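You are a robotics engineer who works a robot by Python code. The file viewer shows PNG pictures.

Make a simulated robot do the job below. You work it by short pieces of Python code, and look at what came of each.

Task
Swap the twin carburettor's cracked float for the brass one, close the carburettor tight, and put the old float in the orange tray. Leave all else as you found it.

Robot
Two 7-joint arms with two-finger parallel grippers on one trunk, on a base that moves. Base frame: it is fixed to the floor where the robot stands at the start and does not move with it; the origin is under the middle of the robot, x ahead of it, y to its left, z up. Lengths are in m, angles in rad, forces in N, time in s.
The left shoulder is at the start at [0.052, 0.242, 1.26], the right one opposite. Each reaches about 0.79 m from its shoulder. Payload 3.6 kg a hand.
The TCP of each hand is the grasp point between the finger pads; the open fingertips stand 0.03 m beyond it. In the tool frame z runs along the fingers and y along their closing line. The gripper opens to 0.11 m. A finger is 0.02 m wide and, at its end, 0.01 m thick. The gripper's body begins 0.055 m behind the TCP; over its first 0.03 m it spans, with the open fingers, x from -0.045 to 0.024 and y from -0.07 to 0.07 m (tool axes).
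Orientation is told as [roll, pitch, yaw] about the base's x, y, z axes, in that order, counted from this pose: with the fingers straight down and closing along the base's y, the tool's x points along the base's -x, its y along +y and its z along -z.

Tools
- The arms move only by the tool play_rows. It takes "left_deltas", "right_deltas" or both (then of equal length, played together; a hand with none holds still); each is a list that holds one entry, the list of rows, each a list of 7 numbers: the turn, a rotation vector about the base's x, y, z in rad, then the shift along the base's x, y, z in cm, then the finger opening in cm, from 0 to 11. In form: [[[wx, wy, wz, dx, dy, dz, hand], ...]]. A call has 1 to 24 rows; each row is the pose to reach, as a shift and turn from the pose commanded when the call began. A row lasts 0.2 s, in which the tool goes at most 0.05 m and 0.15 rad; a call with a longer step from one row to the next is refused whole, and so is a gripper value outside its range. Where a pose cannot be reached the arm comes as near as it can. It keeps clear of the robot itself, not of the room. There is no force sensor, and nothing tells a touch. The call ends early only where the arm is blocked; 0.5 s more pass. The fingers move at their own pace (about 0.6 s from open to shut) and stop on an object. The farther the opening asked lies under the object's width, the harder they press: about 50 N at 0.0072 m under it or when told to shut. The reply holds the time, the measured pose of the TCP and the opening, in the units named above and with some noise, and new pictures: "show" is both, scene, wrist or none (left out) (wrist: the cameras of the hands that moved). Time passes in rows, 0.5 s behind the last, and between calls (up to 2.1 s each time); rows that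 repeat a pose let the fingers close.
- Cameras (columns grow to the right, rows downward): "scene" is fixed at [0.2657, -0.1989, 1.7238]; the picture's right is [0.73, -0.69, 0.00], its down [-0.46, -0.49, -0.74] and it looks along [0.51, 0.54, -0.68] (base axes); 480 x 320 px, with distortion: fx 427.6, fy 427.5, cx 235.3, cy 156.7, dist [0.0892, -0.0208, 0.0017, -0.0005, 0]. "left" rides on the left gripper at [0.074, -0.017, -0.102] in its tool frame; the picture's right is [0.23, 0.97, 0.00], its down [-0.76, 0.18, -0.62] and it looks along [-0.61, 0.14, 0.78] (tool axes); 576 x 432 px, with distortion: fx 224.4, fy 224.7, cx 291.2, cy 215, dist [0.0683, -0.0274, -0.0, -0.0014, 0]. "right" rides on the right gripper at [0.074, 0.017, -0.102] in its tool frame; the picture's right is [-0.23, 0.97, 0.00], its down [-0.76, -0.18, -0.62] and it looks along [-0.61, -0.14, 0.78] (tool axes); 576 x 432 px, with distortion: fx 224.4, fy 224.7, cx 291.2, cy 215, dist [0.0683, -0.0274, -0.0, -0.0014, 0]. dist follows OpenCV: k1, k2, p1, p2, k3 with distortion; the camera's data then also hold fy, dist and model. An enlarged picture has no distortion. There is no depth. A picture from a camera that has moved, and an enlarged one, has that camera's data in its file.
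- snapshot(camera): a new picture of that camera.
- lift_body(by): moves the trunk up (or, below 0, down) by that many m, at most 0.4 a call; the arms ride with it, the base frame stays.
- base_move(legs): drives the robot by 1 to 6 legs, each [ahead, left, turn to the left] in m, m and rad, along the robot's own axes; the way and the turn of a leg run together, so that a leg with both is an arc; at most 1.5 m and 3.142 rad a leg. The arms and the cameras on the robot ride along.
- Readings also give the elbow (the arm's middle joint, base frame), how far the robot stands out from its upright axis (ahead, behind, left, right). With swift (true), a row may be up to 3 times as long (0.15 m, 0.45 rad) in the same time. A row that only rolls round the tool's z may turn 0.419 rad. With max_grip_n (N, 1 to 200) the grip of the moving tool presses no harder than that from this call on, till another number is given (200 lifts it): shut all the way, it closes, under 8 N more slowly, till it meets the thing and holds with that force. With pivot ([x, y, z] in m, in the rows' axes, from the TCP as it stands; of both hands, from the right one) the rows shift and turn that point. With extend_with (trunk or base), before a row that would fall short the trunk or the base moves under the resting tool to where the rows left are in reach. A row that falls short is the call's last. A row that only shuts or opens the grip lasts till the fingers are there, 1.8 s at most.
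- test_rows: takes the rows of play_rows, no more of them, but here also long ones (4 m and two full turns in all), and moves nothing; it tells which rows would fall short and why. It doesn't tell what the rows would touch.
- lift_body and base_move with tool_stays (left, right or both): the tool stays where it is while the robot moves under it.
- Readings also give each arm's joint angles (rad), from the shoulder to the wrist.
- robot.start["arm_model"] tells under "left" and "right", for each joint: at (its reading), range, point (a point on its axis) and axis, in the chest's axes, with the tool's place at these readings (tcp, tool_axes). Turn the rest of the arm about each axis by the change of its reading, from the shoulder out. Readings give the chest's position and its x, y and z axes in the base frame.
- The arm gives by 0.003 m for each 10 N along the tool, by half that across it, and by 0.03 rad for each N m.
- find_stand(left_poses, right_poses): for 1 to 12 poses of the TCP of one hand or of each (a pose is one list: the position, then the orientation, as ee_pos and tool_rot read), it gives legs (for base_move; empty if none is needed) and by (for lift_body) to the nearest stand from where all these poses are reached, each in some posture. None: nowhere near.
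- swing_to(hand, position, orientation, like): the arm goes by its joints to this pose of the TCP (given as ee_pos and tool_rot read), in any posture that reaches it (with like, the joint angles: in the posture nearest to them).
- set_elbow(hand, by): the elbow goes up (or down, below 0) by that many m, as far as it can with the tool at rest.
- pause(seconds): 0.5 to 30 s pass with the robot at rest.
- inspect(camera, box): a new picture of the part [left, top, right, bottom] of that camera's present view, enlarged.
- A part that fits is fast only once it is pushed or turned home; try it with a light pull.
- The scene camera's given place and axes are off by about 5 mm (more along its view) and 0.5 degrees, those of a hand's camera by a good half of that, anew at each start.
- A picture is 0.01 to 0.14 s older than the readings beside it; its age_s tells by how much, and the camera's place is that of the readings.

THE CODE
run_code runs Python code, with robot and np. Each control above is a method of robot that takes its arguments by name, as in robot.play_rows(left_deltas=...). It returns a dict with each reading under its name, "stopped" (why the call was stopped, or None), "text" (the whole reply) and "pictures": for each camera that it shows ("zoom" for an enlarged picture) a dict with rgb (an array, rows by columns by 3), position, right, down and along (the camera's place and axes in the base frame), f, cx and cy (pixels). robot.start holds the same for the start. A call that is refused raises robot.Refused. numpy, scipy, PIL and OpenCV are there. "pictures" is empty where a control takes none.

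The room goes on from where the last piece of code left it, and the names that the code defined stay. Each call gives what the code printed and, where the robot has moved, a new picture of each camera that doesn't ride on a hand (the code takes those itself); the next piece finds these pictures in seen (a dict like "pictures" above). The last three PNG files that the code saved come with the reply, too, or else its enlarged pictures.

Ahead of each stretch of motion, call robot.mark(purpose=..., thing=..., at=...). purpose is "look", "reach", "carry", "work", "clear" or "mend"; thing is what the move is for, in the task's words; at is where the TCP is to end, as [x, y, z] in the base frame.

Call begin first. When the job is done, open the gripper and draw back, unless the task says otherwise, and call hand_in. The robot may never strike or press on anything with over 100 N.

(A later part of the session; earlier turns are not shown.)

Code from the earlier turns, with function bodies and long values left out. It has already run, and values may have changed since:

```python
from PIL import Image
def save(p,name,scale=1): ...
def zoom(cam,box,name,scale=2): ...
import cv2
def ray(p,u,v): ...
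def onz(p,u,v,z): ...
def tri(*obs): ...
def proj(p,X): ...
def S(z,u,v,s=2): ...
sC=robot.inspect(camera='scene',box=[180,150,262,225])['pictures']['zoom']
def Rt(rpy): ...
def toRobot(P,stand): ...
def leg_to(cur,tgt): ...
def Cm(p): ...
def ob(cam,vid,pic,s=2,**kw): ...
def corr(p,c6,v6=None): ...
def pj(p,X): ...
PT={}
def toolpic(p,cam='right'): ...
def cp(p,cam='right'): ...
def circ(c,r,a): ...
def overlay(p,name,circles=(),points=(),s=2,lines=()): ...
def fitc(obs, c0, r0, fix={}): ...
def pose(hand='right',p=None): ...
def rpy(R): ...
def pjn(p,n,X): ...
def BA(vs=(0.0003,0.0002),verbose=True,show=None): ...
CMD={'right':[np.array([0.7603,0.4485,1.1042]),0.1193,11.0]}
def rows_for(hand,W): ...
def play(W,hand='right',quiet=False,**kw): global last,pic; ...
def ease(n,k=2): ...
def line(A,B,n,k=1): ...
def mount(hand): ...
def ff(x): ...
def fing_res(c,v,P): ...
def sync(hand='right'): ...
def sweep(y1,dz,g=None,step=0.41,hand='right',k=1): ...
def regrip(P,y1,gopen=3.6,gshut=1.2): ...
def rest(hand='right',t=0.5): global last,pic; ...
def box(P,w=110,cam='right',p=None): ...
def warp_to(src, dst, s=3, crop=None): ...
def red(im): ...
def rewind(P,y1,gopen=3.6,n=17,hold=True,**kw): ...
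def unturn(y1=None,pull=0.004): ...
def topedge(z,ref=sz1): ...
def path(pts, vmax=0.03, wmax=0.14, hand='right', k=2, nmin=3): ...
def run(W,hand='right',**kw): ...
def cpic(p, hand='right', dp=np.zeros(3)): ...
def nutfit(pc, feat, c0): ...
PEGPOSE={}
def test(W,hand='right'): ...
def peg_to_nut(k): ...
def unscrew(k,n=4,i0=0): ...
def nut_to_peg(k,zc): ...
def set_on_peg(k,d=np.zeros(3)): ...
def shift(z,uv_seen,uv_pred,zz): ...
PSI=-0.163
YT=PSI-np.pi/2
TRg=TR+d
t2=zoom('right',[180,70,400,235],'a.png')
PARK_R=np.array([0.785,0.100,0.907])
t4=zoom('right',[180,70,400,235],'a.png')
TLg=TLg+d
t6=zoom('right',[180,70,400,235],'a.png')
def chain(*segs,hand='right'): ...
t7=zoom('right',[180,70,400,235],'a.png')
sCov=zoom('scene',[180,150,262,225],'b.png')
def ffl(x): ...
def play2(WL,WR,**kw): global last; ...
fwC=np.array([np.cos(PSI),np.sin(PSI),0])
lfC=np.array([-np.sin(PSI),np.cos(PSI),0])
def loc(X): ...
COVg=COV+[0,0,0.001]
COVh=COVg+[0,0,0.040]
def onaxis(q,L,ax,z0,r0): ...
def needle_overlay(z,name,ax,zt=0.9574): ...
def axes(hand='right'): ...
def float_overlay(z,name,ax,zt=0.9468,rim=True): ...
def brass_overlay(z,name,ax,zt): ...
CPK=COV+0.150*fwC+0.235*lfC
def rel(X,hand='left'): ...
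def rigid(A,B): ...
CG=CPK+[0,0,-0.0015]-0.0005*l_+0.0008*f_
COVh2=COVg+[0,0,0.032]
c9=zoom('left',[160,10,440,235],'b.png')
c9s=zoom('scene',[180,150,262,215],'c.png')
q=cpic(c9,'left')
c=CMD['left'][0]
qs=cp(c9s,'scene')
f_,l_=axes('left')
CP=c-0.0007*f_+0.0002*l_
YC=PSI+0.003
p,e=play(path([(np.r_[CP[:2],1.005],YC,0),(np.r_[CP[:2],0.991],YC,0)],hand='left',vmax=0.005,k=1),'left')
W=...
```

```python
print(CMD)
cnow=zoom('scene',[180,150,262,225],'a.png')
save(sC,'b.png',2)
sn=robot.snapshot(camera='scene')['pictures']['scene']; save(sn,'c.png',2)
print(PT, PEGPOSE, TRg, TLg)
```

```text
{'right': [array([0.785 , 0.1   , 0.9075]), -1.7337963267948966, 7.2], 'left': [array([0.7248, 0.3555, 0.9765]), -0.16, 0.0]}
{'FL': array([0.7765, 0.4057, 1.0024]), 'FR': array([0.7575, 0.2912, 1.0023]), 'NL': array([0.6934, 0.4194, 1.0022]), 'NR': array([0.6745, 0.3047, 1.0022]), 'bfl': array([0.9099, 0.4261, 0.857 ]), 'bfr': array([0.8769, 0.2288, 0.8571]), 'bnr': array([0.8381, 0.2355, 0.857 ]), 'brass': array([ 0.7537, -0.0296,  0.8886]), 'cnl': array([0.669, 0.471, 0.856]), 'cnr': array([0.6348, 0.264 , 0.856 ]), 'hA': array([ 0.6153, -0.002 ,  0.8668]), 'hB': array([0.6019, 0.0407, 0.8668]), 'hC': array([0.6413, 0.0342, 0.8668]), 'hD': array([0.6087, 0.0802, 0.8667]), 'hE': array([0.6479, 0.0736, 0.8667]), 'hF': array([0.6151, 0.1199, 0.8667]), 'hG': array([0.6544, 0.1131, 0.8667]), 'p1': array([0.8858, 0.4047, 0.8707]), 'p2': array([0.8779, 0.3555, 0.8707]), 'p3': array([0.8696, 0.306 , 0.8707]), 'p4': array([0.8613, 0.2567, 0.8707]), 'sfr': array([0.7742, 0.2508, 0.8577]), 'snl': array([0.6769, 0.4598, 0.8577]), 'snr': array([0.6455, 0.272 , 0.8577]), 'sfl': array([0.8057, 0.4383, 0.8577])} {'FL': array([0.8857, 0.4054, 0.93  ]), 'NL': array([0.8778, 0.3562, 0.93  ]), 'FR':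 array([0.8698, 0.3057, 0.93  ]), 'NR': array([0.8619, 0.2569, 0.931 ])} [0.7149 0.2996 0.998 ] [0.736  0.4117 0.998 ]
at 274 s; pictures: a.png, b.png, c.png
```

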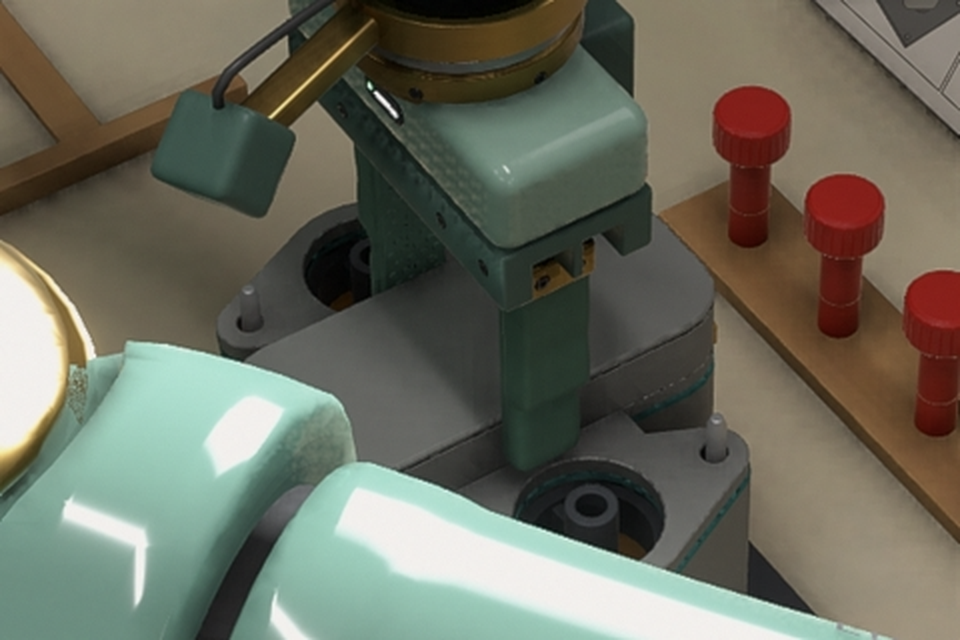

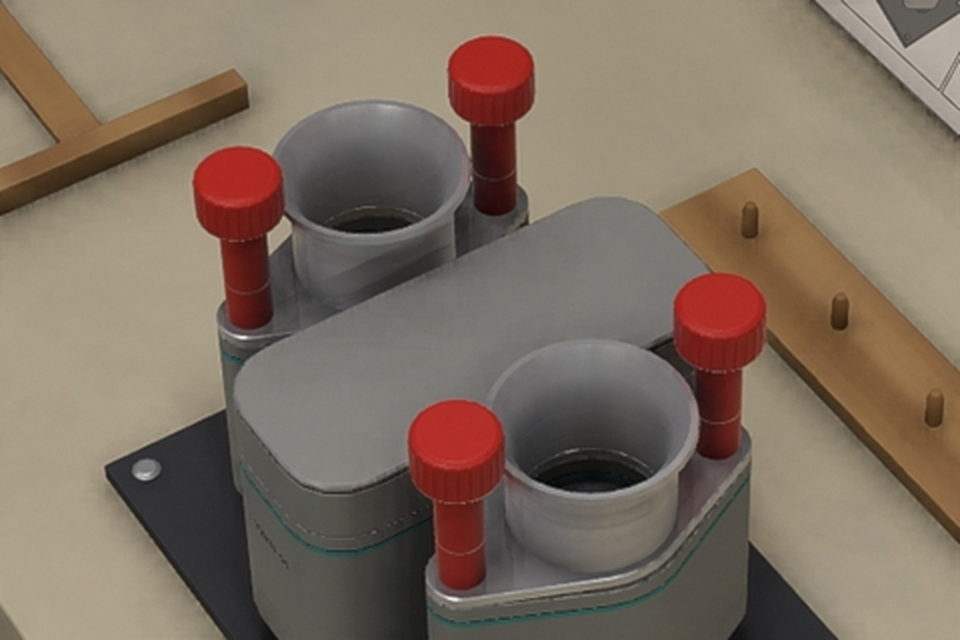

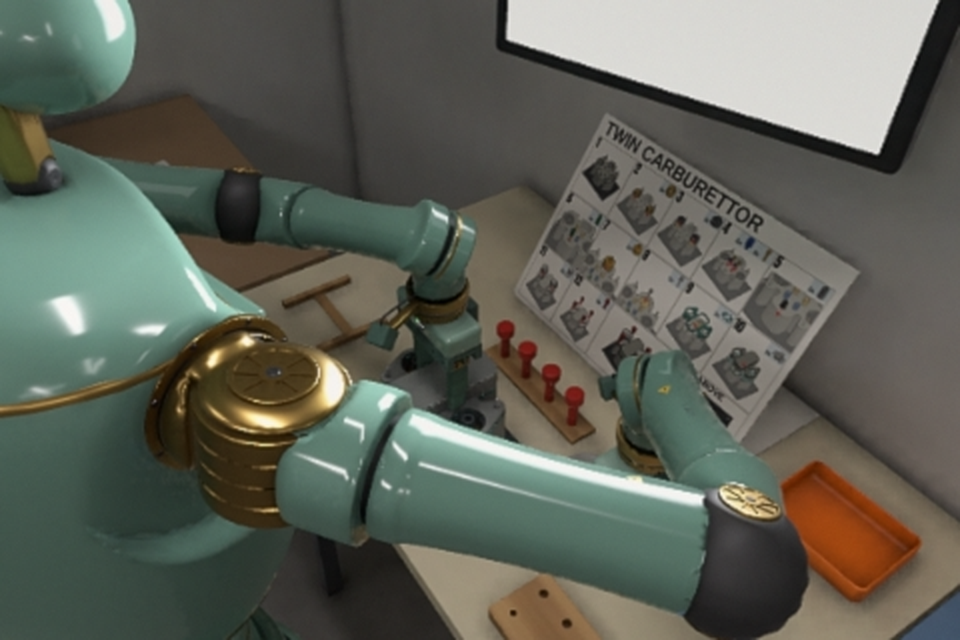

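```python
for nm,ref in (('sC',sC),('sCov',sCov)):
    print(nm,ref['f'],ref['cx'],ref['cy'],ref['rgb'].shape)
A,B=warp_to(cnow,sCov,3,(250,60,400,300))
Image.fromarray(np.hstack([A,B])).save('a.png')
A,B=warp_to(cnow,sC,4,(90,120,200,210))
Image.fromarray(np.hstack([A,B])).save('b.png')
z=zoom('right',[180,70,400,235],'c.png')
print(CMD['right'], shift(z,(538,603),(561,594),0.8915), PARK_R)
```

```text
sC 1827.8 300.8 28.6 (320, 480, 3)
sCov 1827.8 300.8 28.6 (320, 480, 3)
[array([0.785 , 0.1   , 0.9075]), -1.7337963267948966, 7.2] [-0.0029 -0.0001  0.    ] [0.785  0.1    0.9075]
at 274 s; pictures: a.png, b.png, c.png
```

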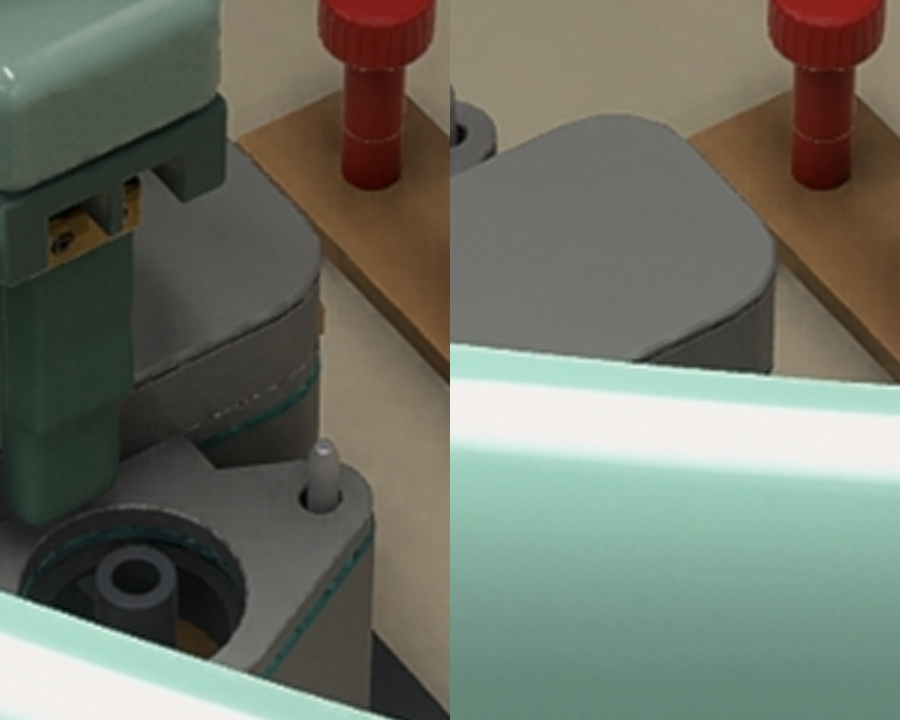

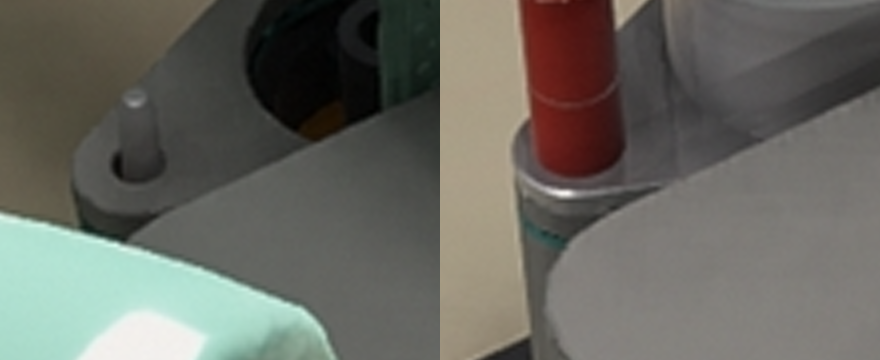

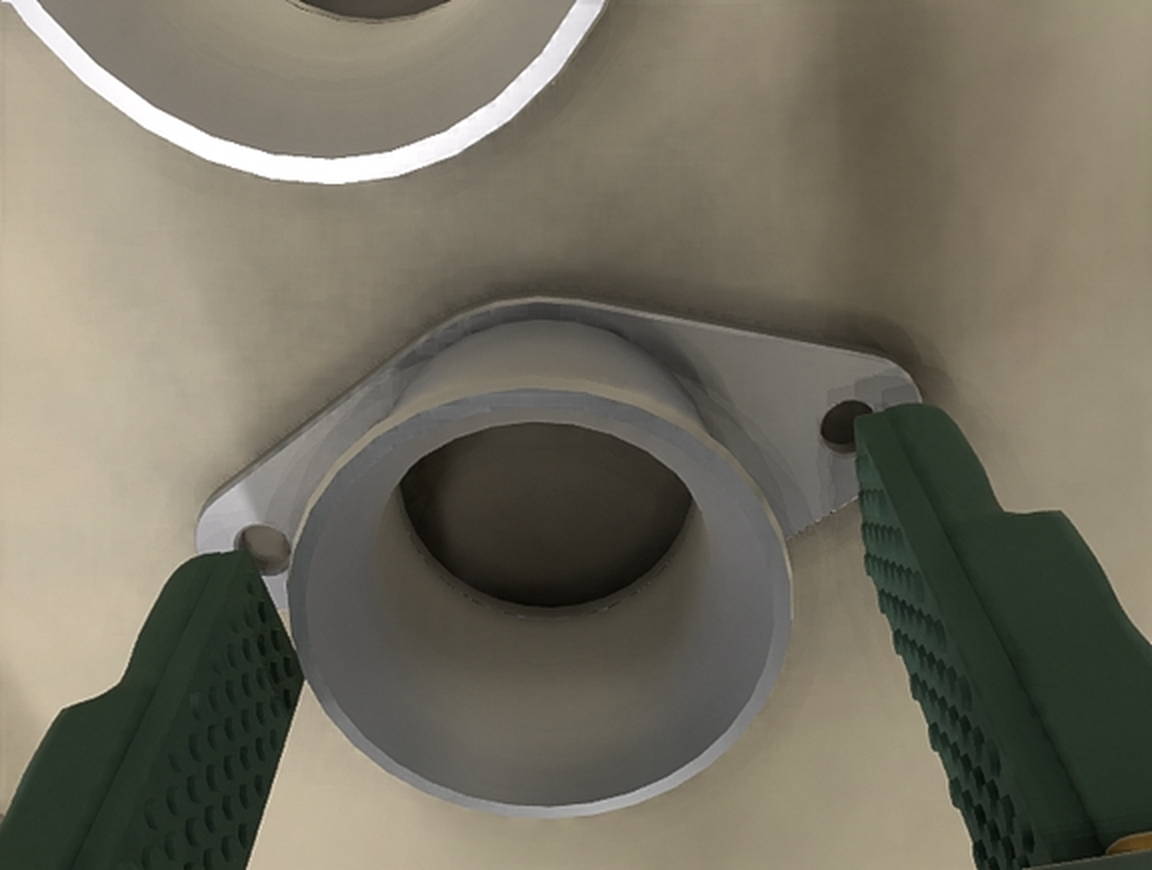

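```python
save(t2,'a.png',2); save(t4,'b.png',2); save(t6,'c.png',2)
for t in (t2,t4,t6,t7,z): print(t['f'],t['cx'],t['cy'],t['rgb'].shape)
```

```text
596.2 290.4 379.0 (435, 576, 3)
596.2 290.4 379.0 (435, 576, 3)
596.2 290.4 379.0 (435, 576, 3)
596.2 290.4 379.0 (435, 576, 3)
596.2 290.4 379.0 (435, 576, 3)
at 274 s; pictures: a.png, b.png, c.png
```

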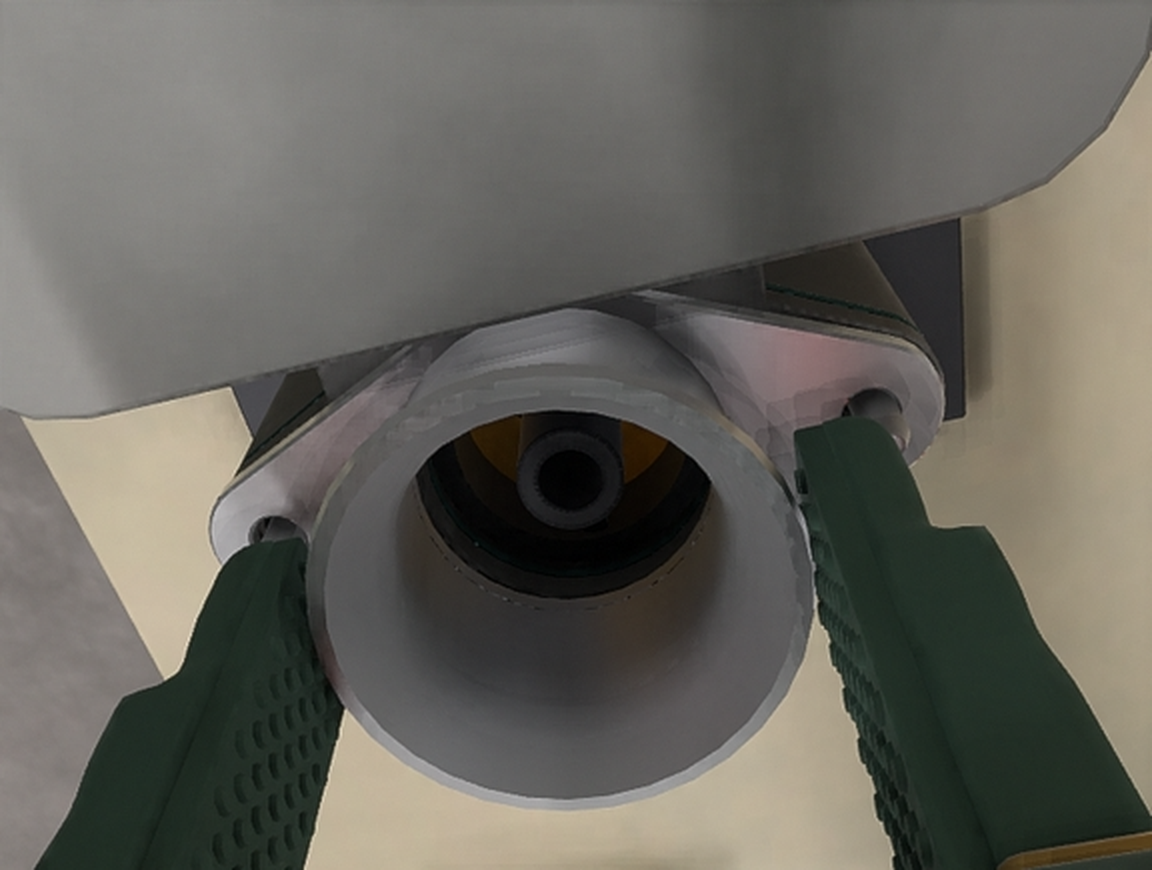

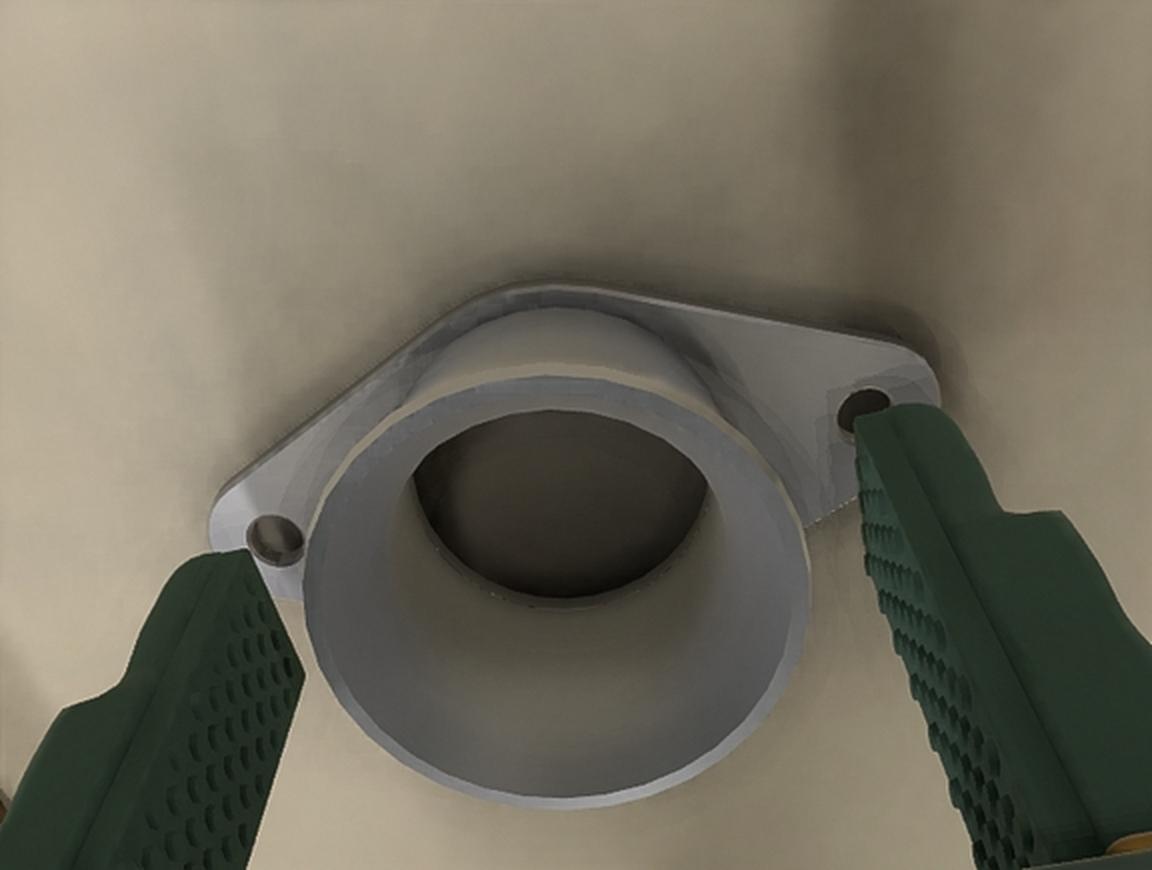

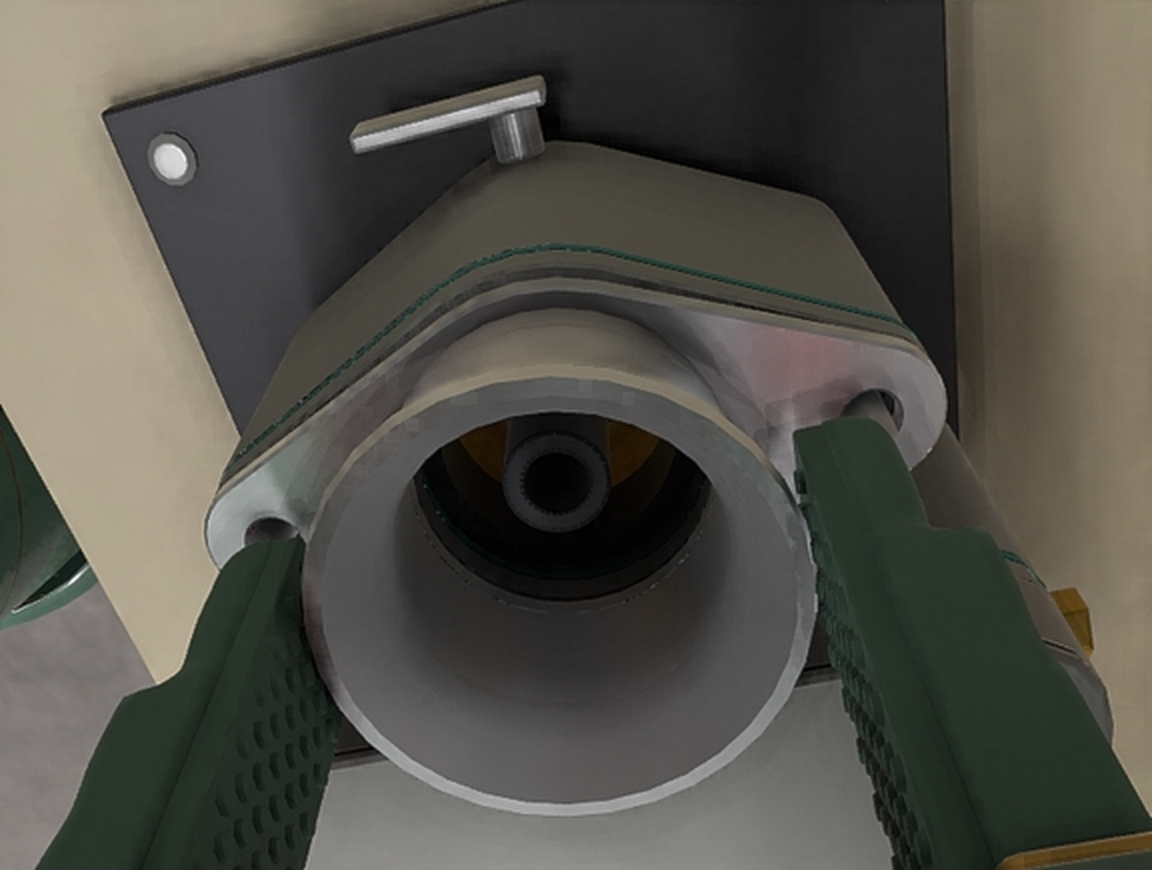

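```python
d=shift(z,(540.5,603.5),(561.5,594),0.8915); print(d)
PR=CMD['right'][0]+d
CPr=CMD['left'][0]+[0.0007,-0.0002,0.0015]; YCl=CMD['left'][1]
LREST=np.array([0.64,0.70,1.06])
robot.mark(purpose='clear',thing='carburettor cover',at=LREST.tolist())
W0=[(CPr,YCl,0),(CPr,YCl,7.2)]
sv=CMD['left']; CMD['left']=list(W0[-1])
W1=path([(CPr+[0,0,0.025],YCl,7.2),(CPr+[0,0.012,0.055],YCl,7.2),(np.array([0.69,0.52,1.06]),YCl,7.2),(LREST,YCl,7.2)],hand='left',vmax=0.035)
CMD['left']=sv
WL=W0+W1; print(len(WL)); print(test(WL,'left'))
play2(WL,[(PR,YT,7.2)],max_grip_n=25)
rest()
t9=zoom('right',[180,70,400,235],'a.png')
c11=zoom('scene',[180,150,262,225],'b.png')
```

```text
[-0.0027 -0.0002  0.    ]
15
every row is in reach
left t 277.5 stopped None p [0.6418 0.6999 1.0622] err mm [ 1.77 -0.1   2.19] rot err [ 0.0017 -0.0008 -0.0008] gap 0.0717 j [ 1.12  1.06 -0.97  2.4   2.34 -2.33  1.83]
right t 277.5 stopped None p [0.7837 0.0997 0.909 ] err mm [ 1.35 -0.11  1.48] rot err [0.0005 0.0001 0.0029] gap 0.0719 j [ 1.49  1.22 -1.89  1.91 -2.18  1.35 -0.92]
t 278.0 p [0.7837 0.0998 0.9091] err mm [1.38 0.08 1.58] rot err [0.0007 0.     0.0031] gap 0.0719
at 278 s; pictures: scene, a.png, b.png
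```

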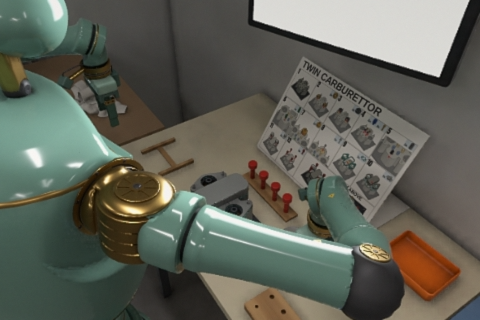

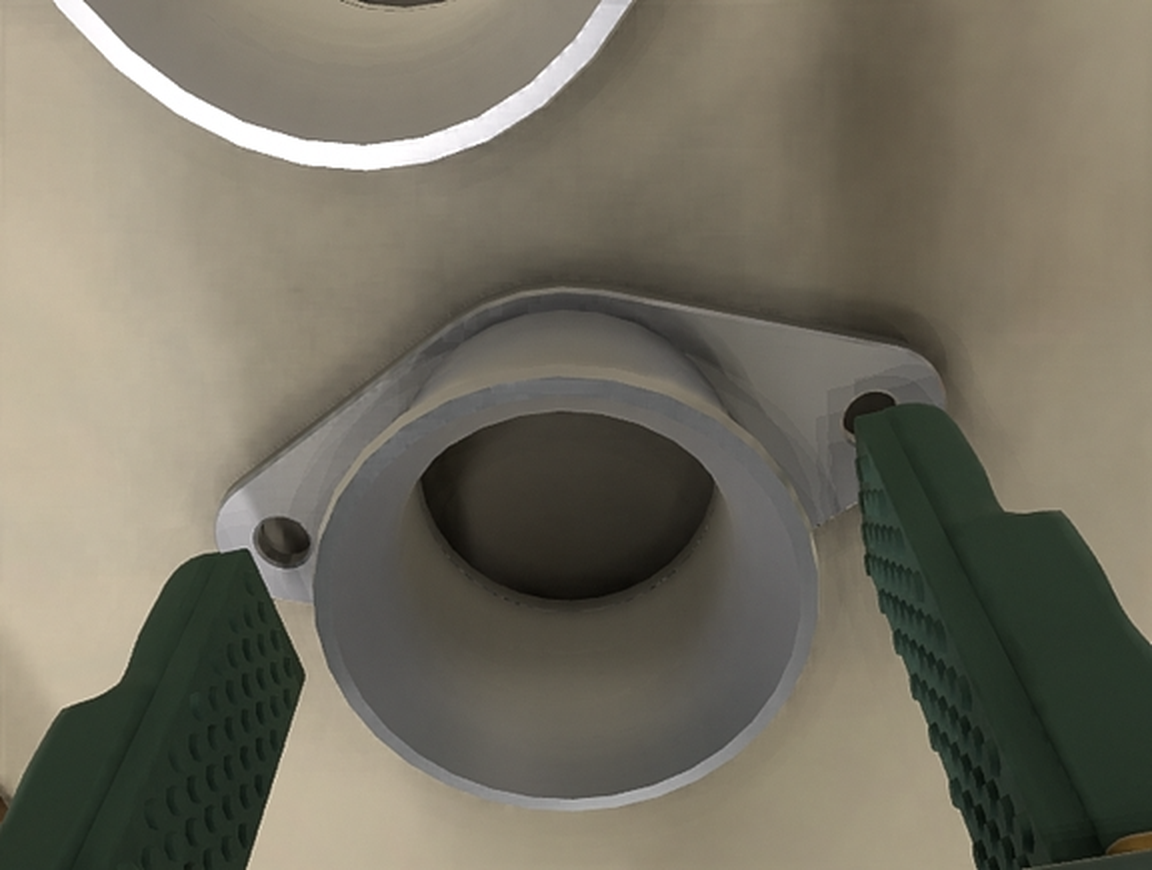

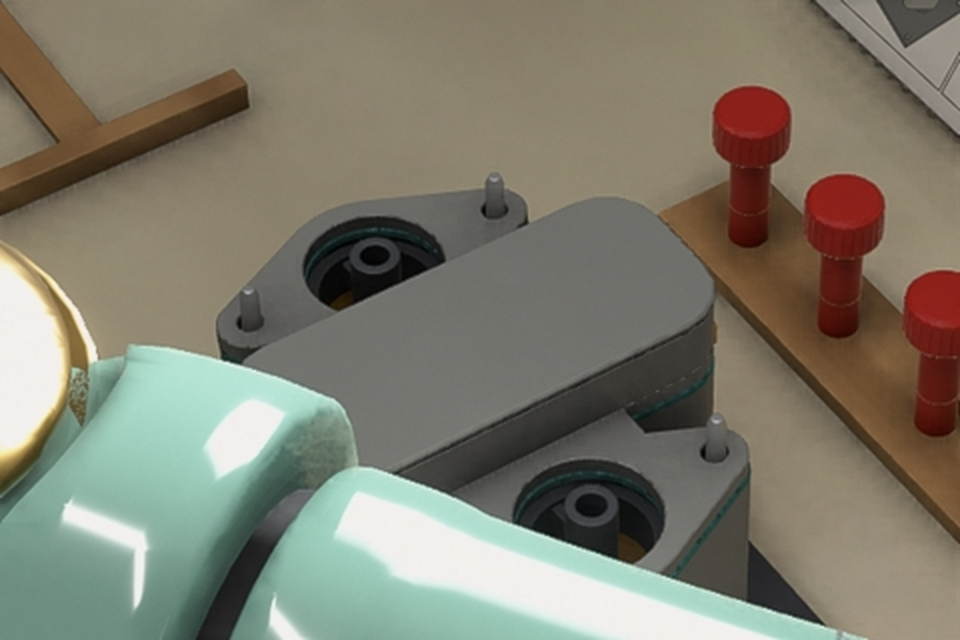

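```python
P=CMD['right'][0]
robot.mark(purpose='reach',thing='right trumpet',at=P.tolist())
play([(P,YT,0)],max_grip_n=25)
tA=zoom('right',[180,70,400,235],'a.png')
robot.mark(purpose='carry',thing='right trumpet',at=TRg.tolist())
H=np.r_[TRg[:2],1.0235]
W=path([(P+[0,0,0.035],YT,0),(np.array([0.765,0.15,1.0]),YT,0),(np.array([0.728,0.24,1.036]),YT,0),(H+[0,-0.004,0.008],YT,0),(H,YT,0)],vmax=0.03)
print(len(W)); run(W); rest()
tB=zoom('right',[180,70,400,235],'b.png'); tBc=cpic(tB)
```

```text
t 279.5 stopped None p [0.7842 0.0995 0.908 ] err mm [ 1.9  -0.25  0.49] rot err [-0.0007  0.0003  0.0024] gap 0.0579 j [ 1.49  1.21 -1.88  1.91 -2.18  1.35 -0.92]
11
t 282.1 stopped None p [0.7169 0.299  1.0234] err mm [ 1.97 -0.54 -0.12] rot err [-0.0013  0.0006 -0.0001] gap 0.0579 j [ 1.66  0.79 -1.72  2.26 -2.21  1.75 -0.35]
t 282.6 p [0.7169 0.2988 1.0235] err mm [ 2.   -0.75 -0.02] rot err [-0.0013  0.0006  0.0004] gap 0.0579
at 283 s; pictures: scene, a.png, b.png
```

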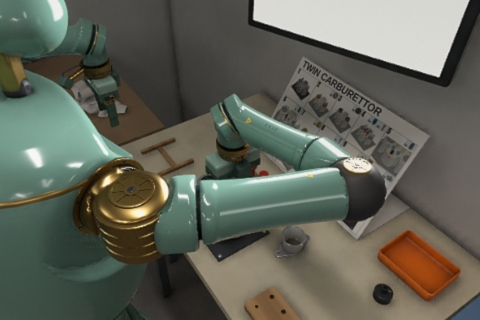

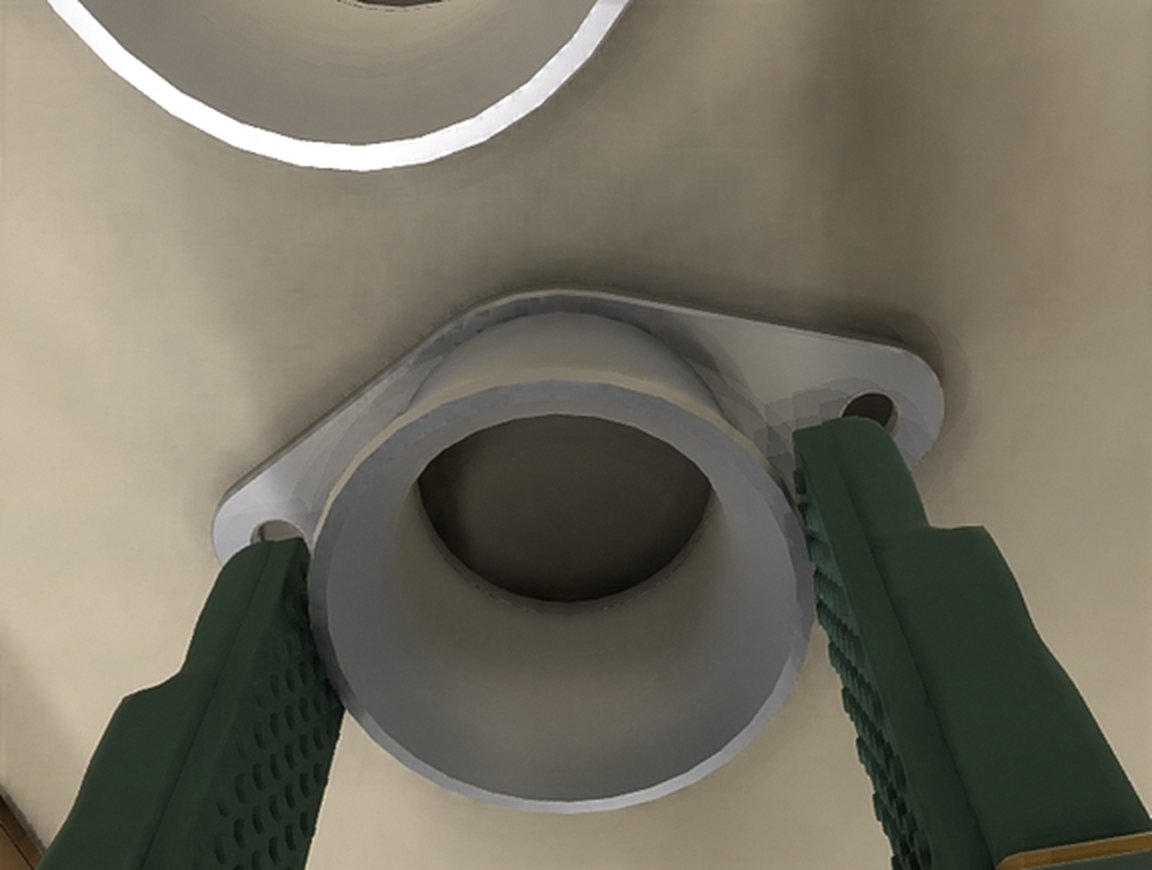

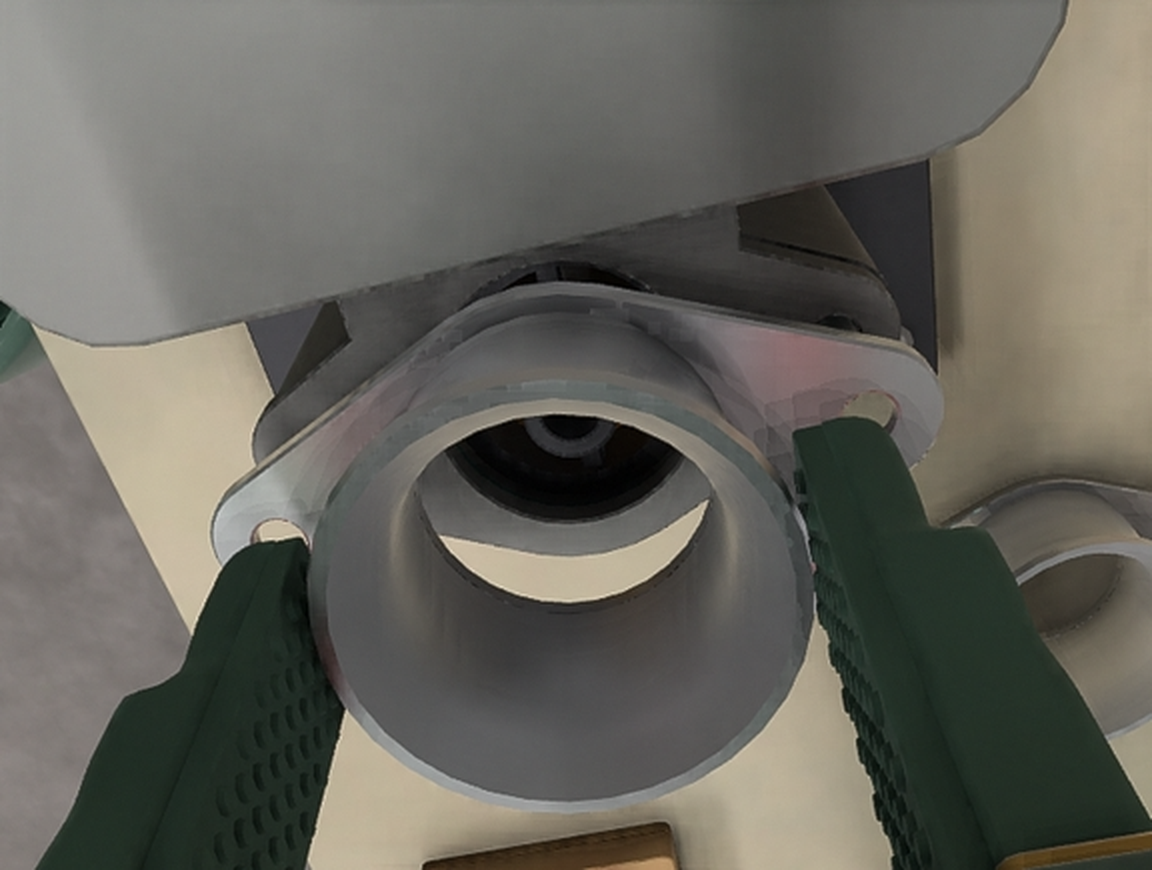

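```python
def posed(p,P,yaw,hand='right'):
    sv=CMD[hand]; CMD[hand]=[np.array(P),yaw,0]; q=cpic(p,hand); CMD[hand]=sv; return q
t2c=posed(t2,TRg,YT); t6c=posed(t6,TLg,YT)
def ortho(q,c,zz,w=0.16,h=0.10,res=0.0002,yaw=PSI):
    f=np.array([np.cos(yaw),np.sin(yaw),0]); l=np.array([-np.sin(yaw),np.cos(yaw),0])
    a,b=np.meshgrid(np.arange(-w/2,w/2,res),np.arange(h/2,-h/2,-res))
    X=np.r_[c[:2],zz]+a[...,None]*f+b[...,None]*l
    uv=pj(q,X.reshape(-1,3)).reshape(a.shape+(2,)).astype(np.float32)
    return cv2.remap(np.asarray(q['rgb']).astype(np.uint8),uv[...,0],uv[...,1],cv2.INTER_CUBIC)
for zz in (0.936,0.940,0.944,0.948):
    a,_=fitc([(t2c,[(517,479),(624,479),(570,529),(570,430),(532,514),(608,514)])],np.r_[TRg[:2],zz],0.008,{2:zz})
    b,r=fitc([(tBc,[(524,420),(614,421),(569,458),(537,446),(601,446)])],np.r_[TRg[:2],zz],0.008,{2:zz})
    print(zz,a,b,(b-a)*1000,r)
A=ortho(t2c,TRg+[0,0.02,0],0.964); B=ortho(tBc,TRg+[0,0.02,0],0.964)
Image.fromarray(np.vstack([A,B])).save('a.png')
g=lambda I:cv2.cvtColor(I,cv2.COLOR_RGB2GRAY)
Image.fromarray(np.dstack([g(A),g(B),g(B)])).resize((1600,1000),Image.LANCZOS).save('b.png')
A=ortho(t2c,TRg+[0,0.06,0],0.856,w=0.24,h=0.15,res=0.0003); B=ortho(tBc,TRg+[0,0.06,0],0.856,w=0.24,h=0.15,res=0.0003)
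Image.fromarray(np.dstack([g(A),g(B),g(B)])).resize((1600,1000),Image.LANCZOS).save('c.png')
```

```text
0.936 [0.7137 0.2948 0.936  0.0078] [0.7131 0.2943 0.936  0.0074] [-0.5976 -0.513   0.     -0.3839] [-0.03 -0.   -0.05  0.06  0.02]
0.94 [0.7144 0.2966 0.94   0.0076] [0.7138 0.2958 0.94   0.0073] [-0.6882 -0.7415  0.     -0.3494] [-0.03 -0.   -0.05  0.06  0.02]
0.944 [0.7152 0.2983 0.944  0.0074] [0.7144 0.2974 0.944  0.0071] [-0.7789 -0.97    0.     -0.3149] [-0.02 -0.   -0.05  0.06  0.02]
0.948 [0.716  0.3001 0.948  0.0073] [0.7151 0.2989 0.948  0.007 ] [-0.8696 -1.1985  0.     -0.2804] [-0.02 -0.   -0.05  0.05  0.02]
at 283 s; pictures: a.png, b.png, c.png
```

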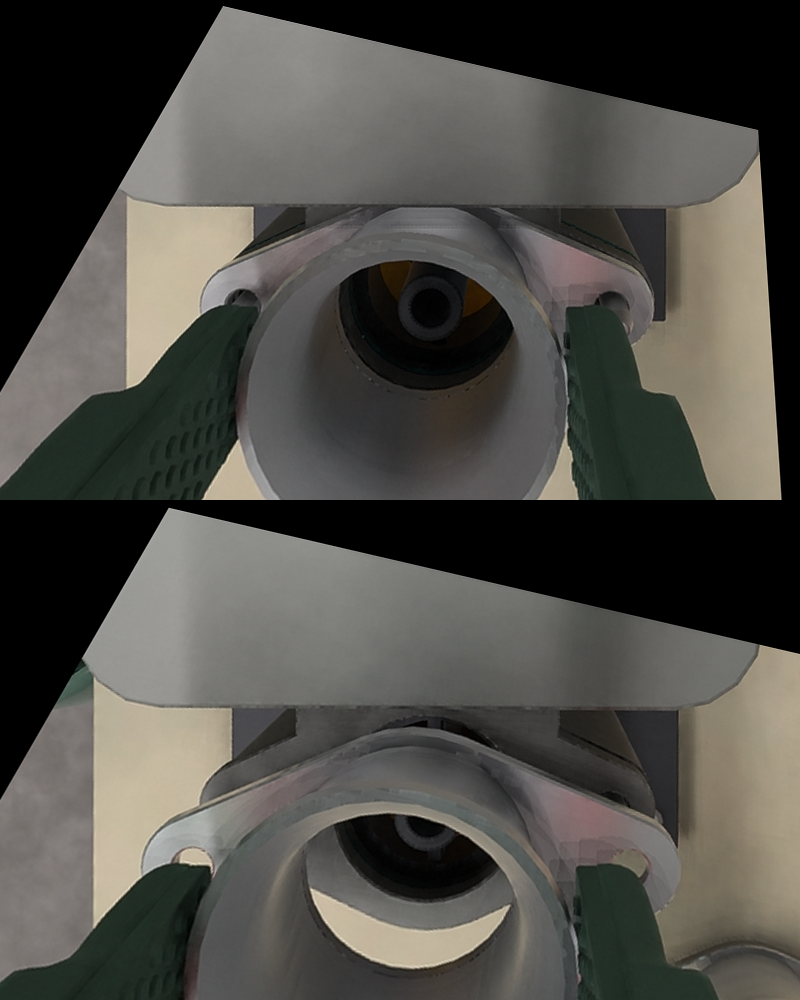

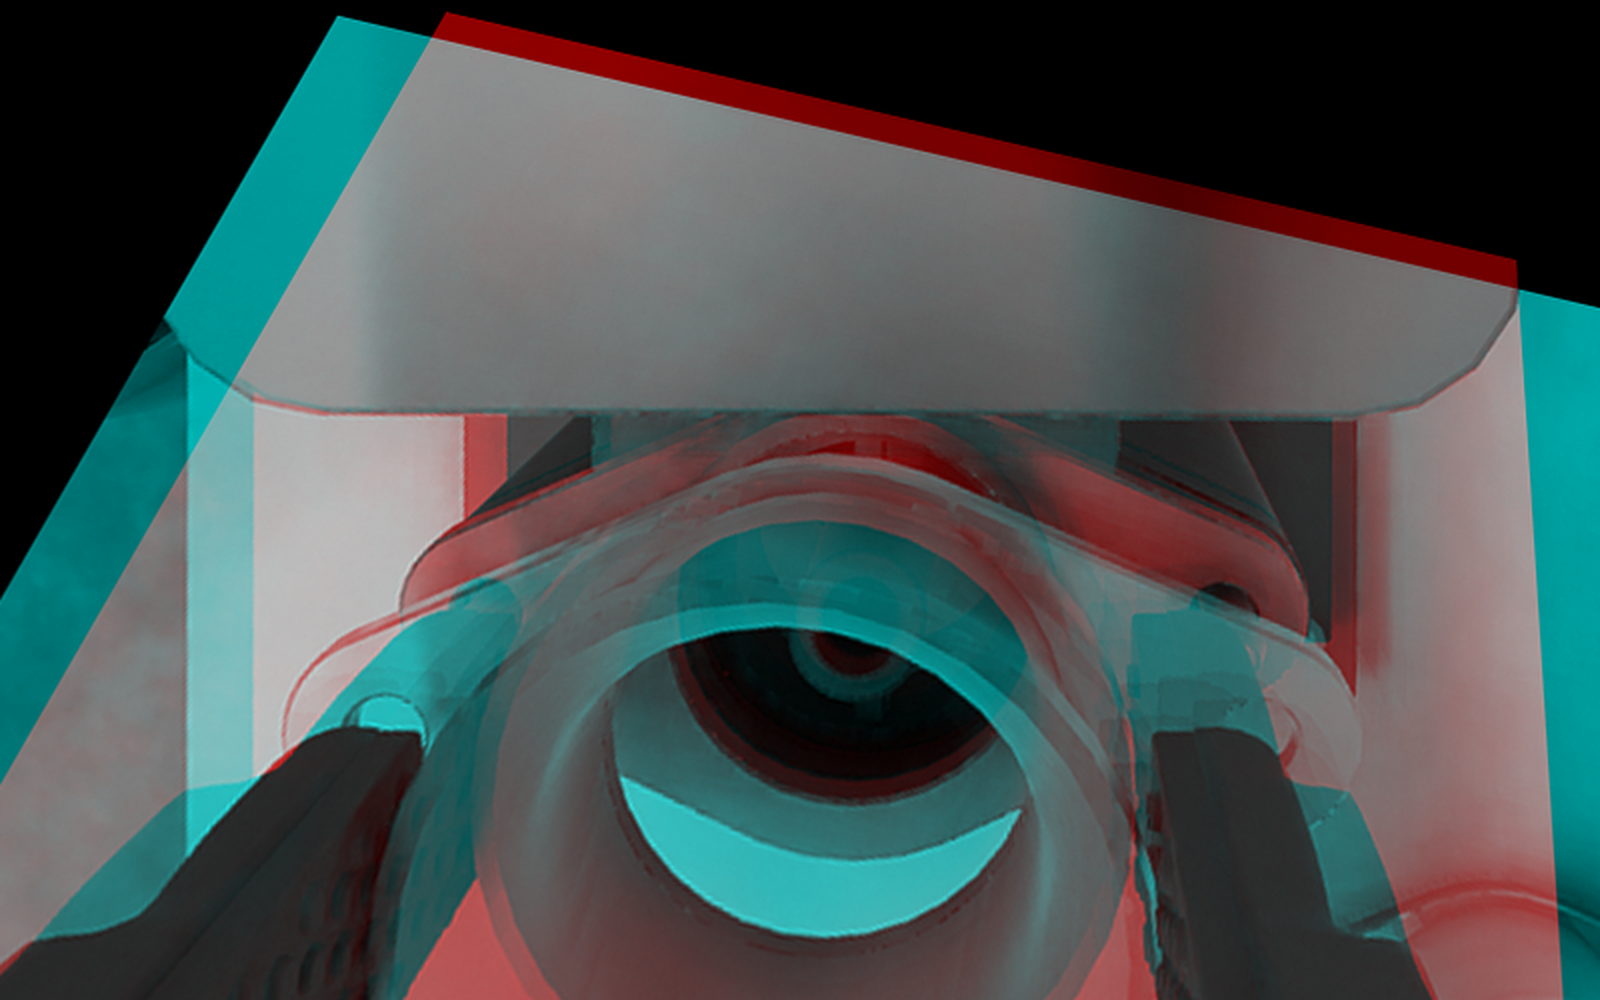

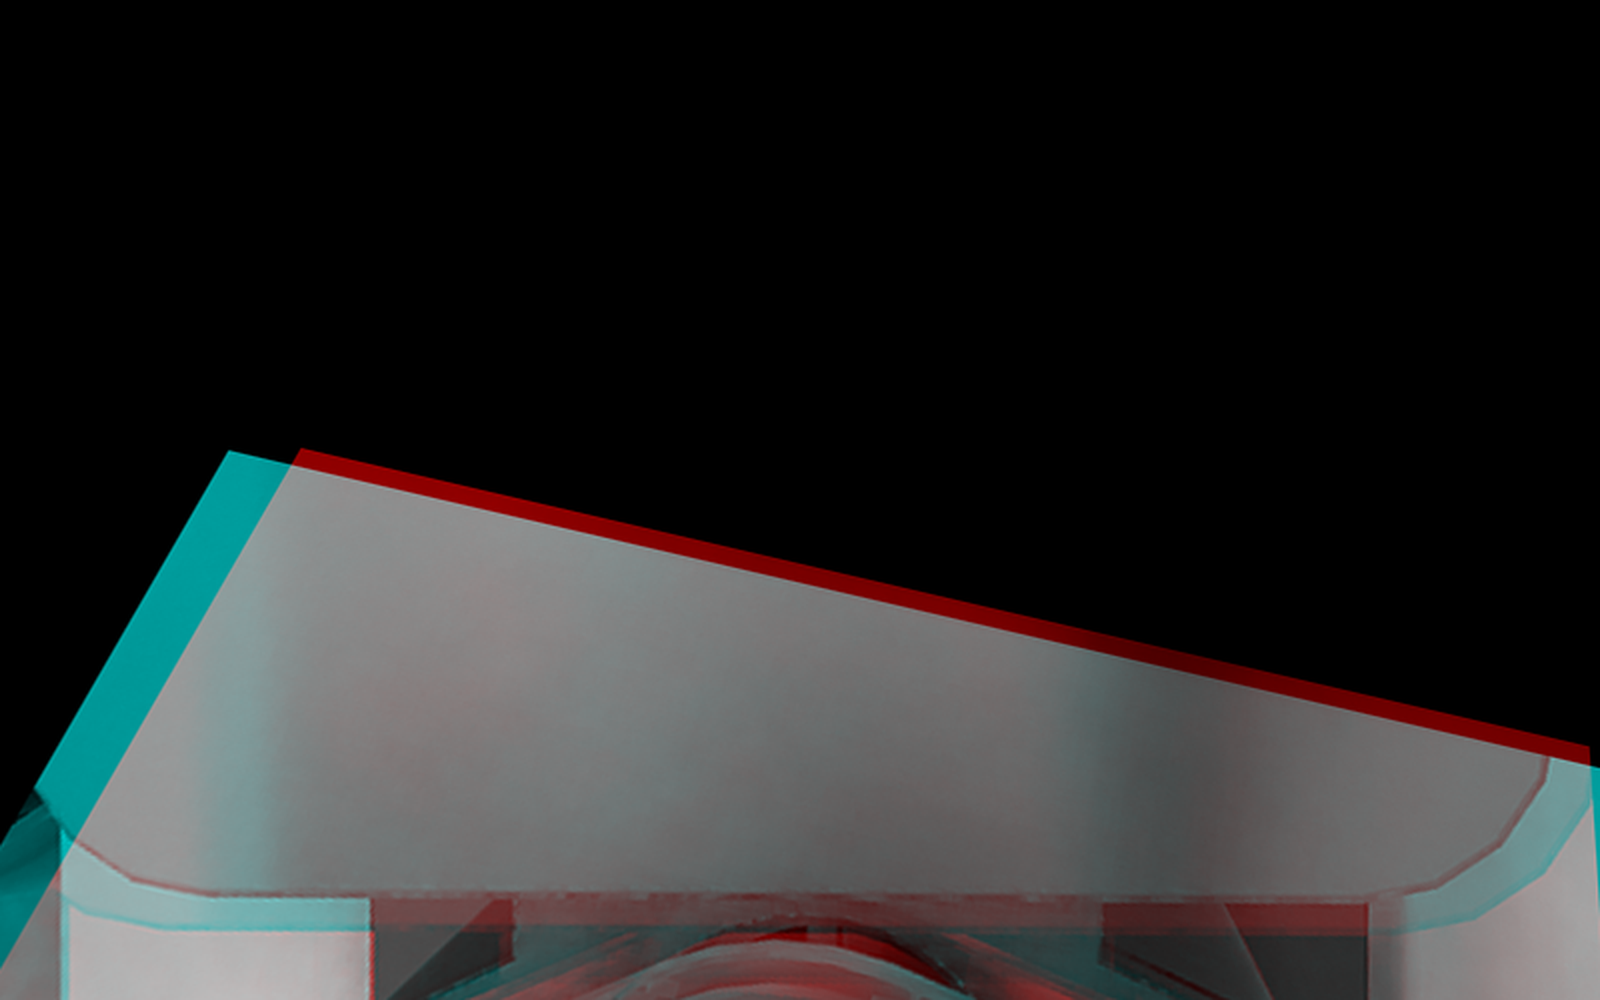

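```python
T=TRg+[-0.0005,0.0,-0.0005]
W=path([(np.r_[T[:2],1.014],YT,0),(T,YT,0)],vmax=0.006,k=1)
play(W)
tC=zoom('right',[180,70,400,235],'a.png')
g2=lambda p:g(np.asarray(p['rgb']).astype(np.uint8))
Image.fromarray(np.dstack([g2(t2),g2(tC),g2(tC)])).resize((1152,870),Image.LANCZOS).save('b.png')
```

```text
t 283.8 stopped None p [0.7164 0.2992 1.0004] err mm [ 1.95 -0.34  2.91] rot err [ 0.0023 -0.0006  0.0004] gap 0.0579 j [ 1.61  0.78 -1.75  2.25 -2.26  1.71 -0.33]
at 284 s; pictures: scene, a.png, b.png
```

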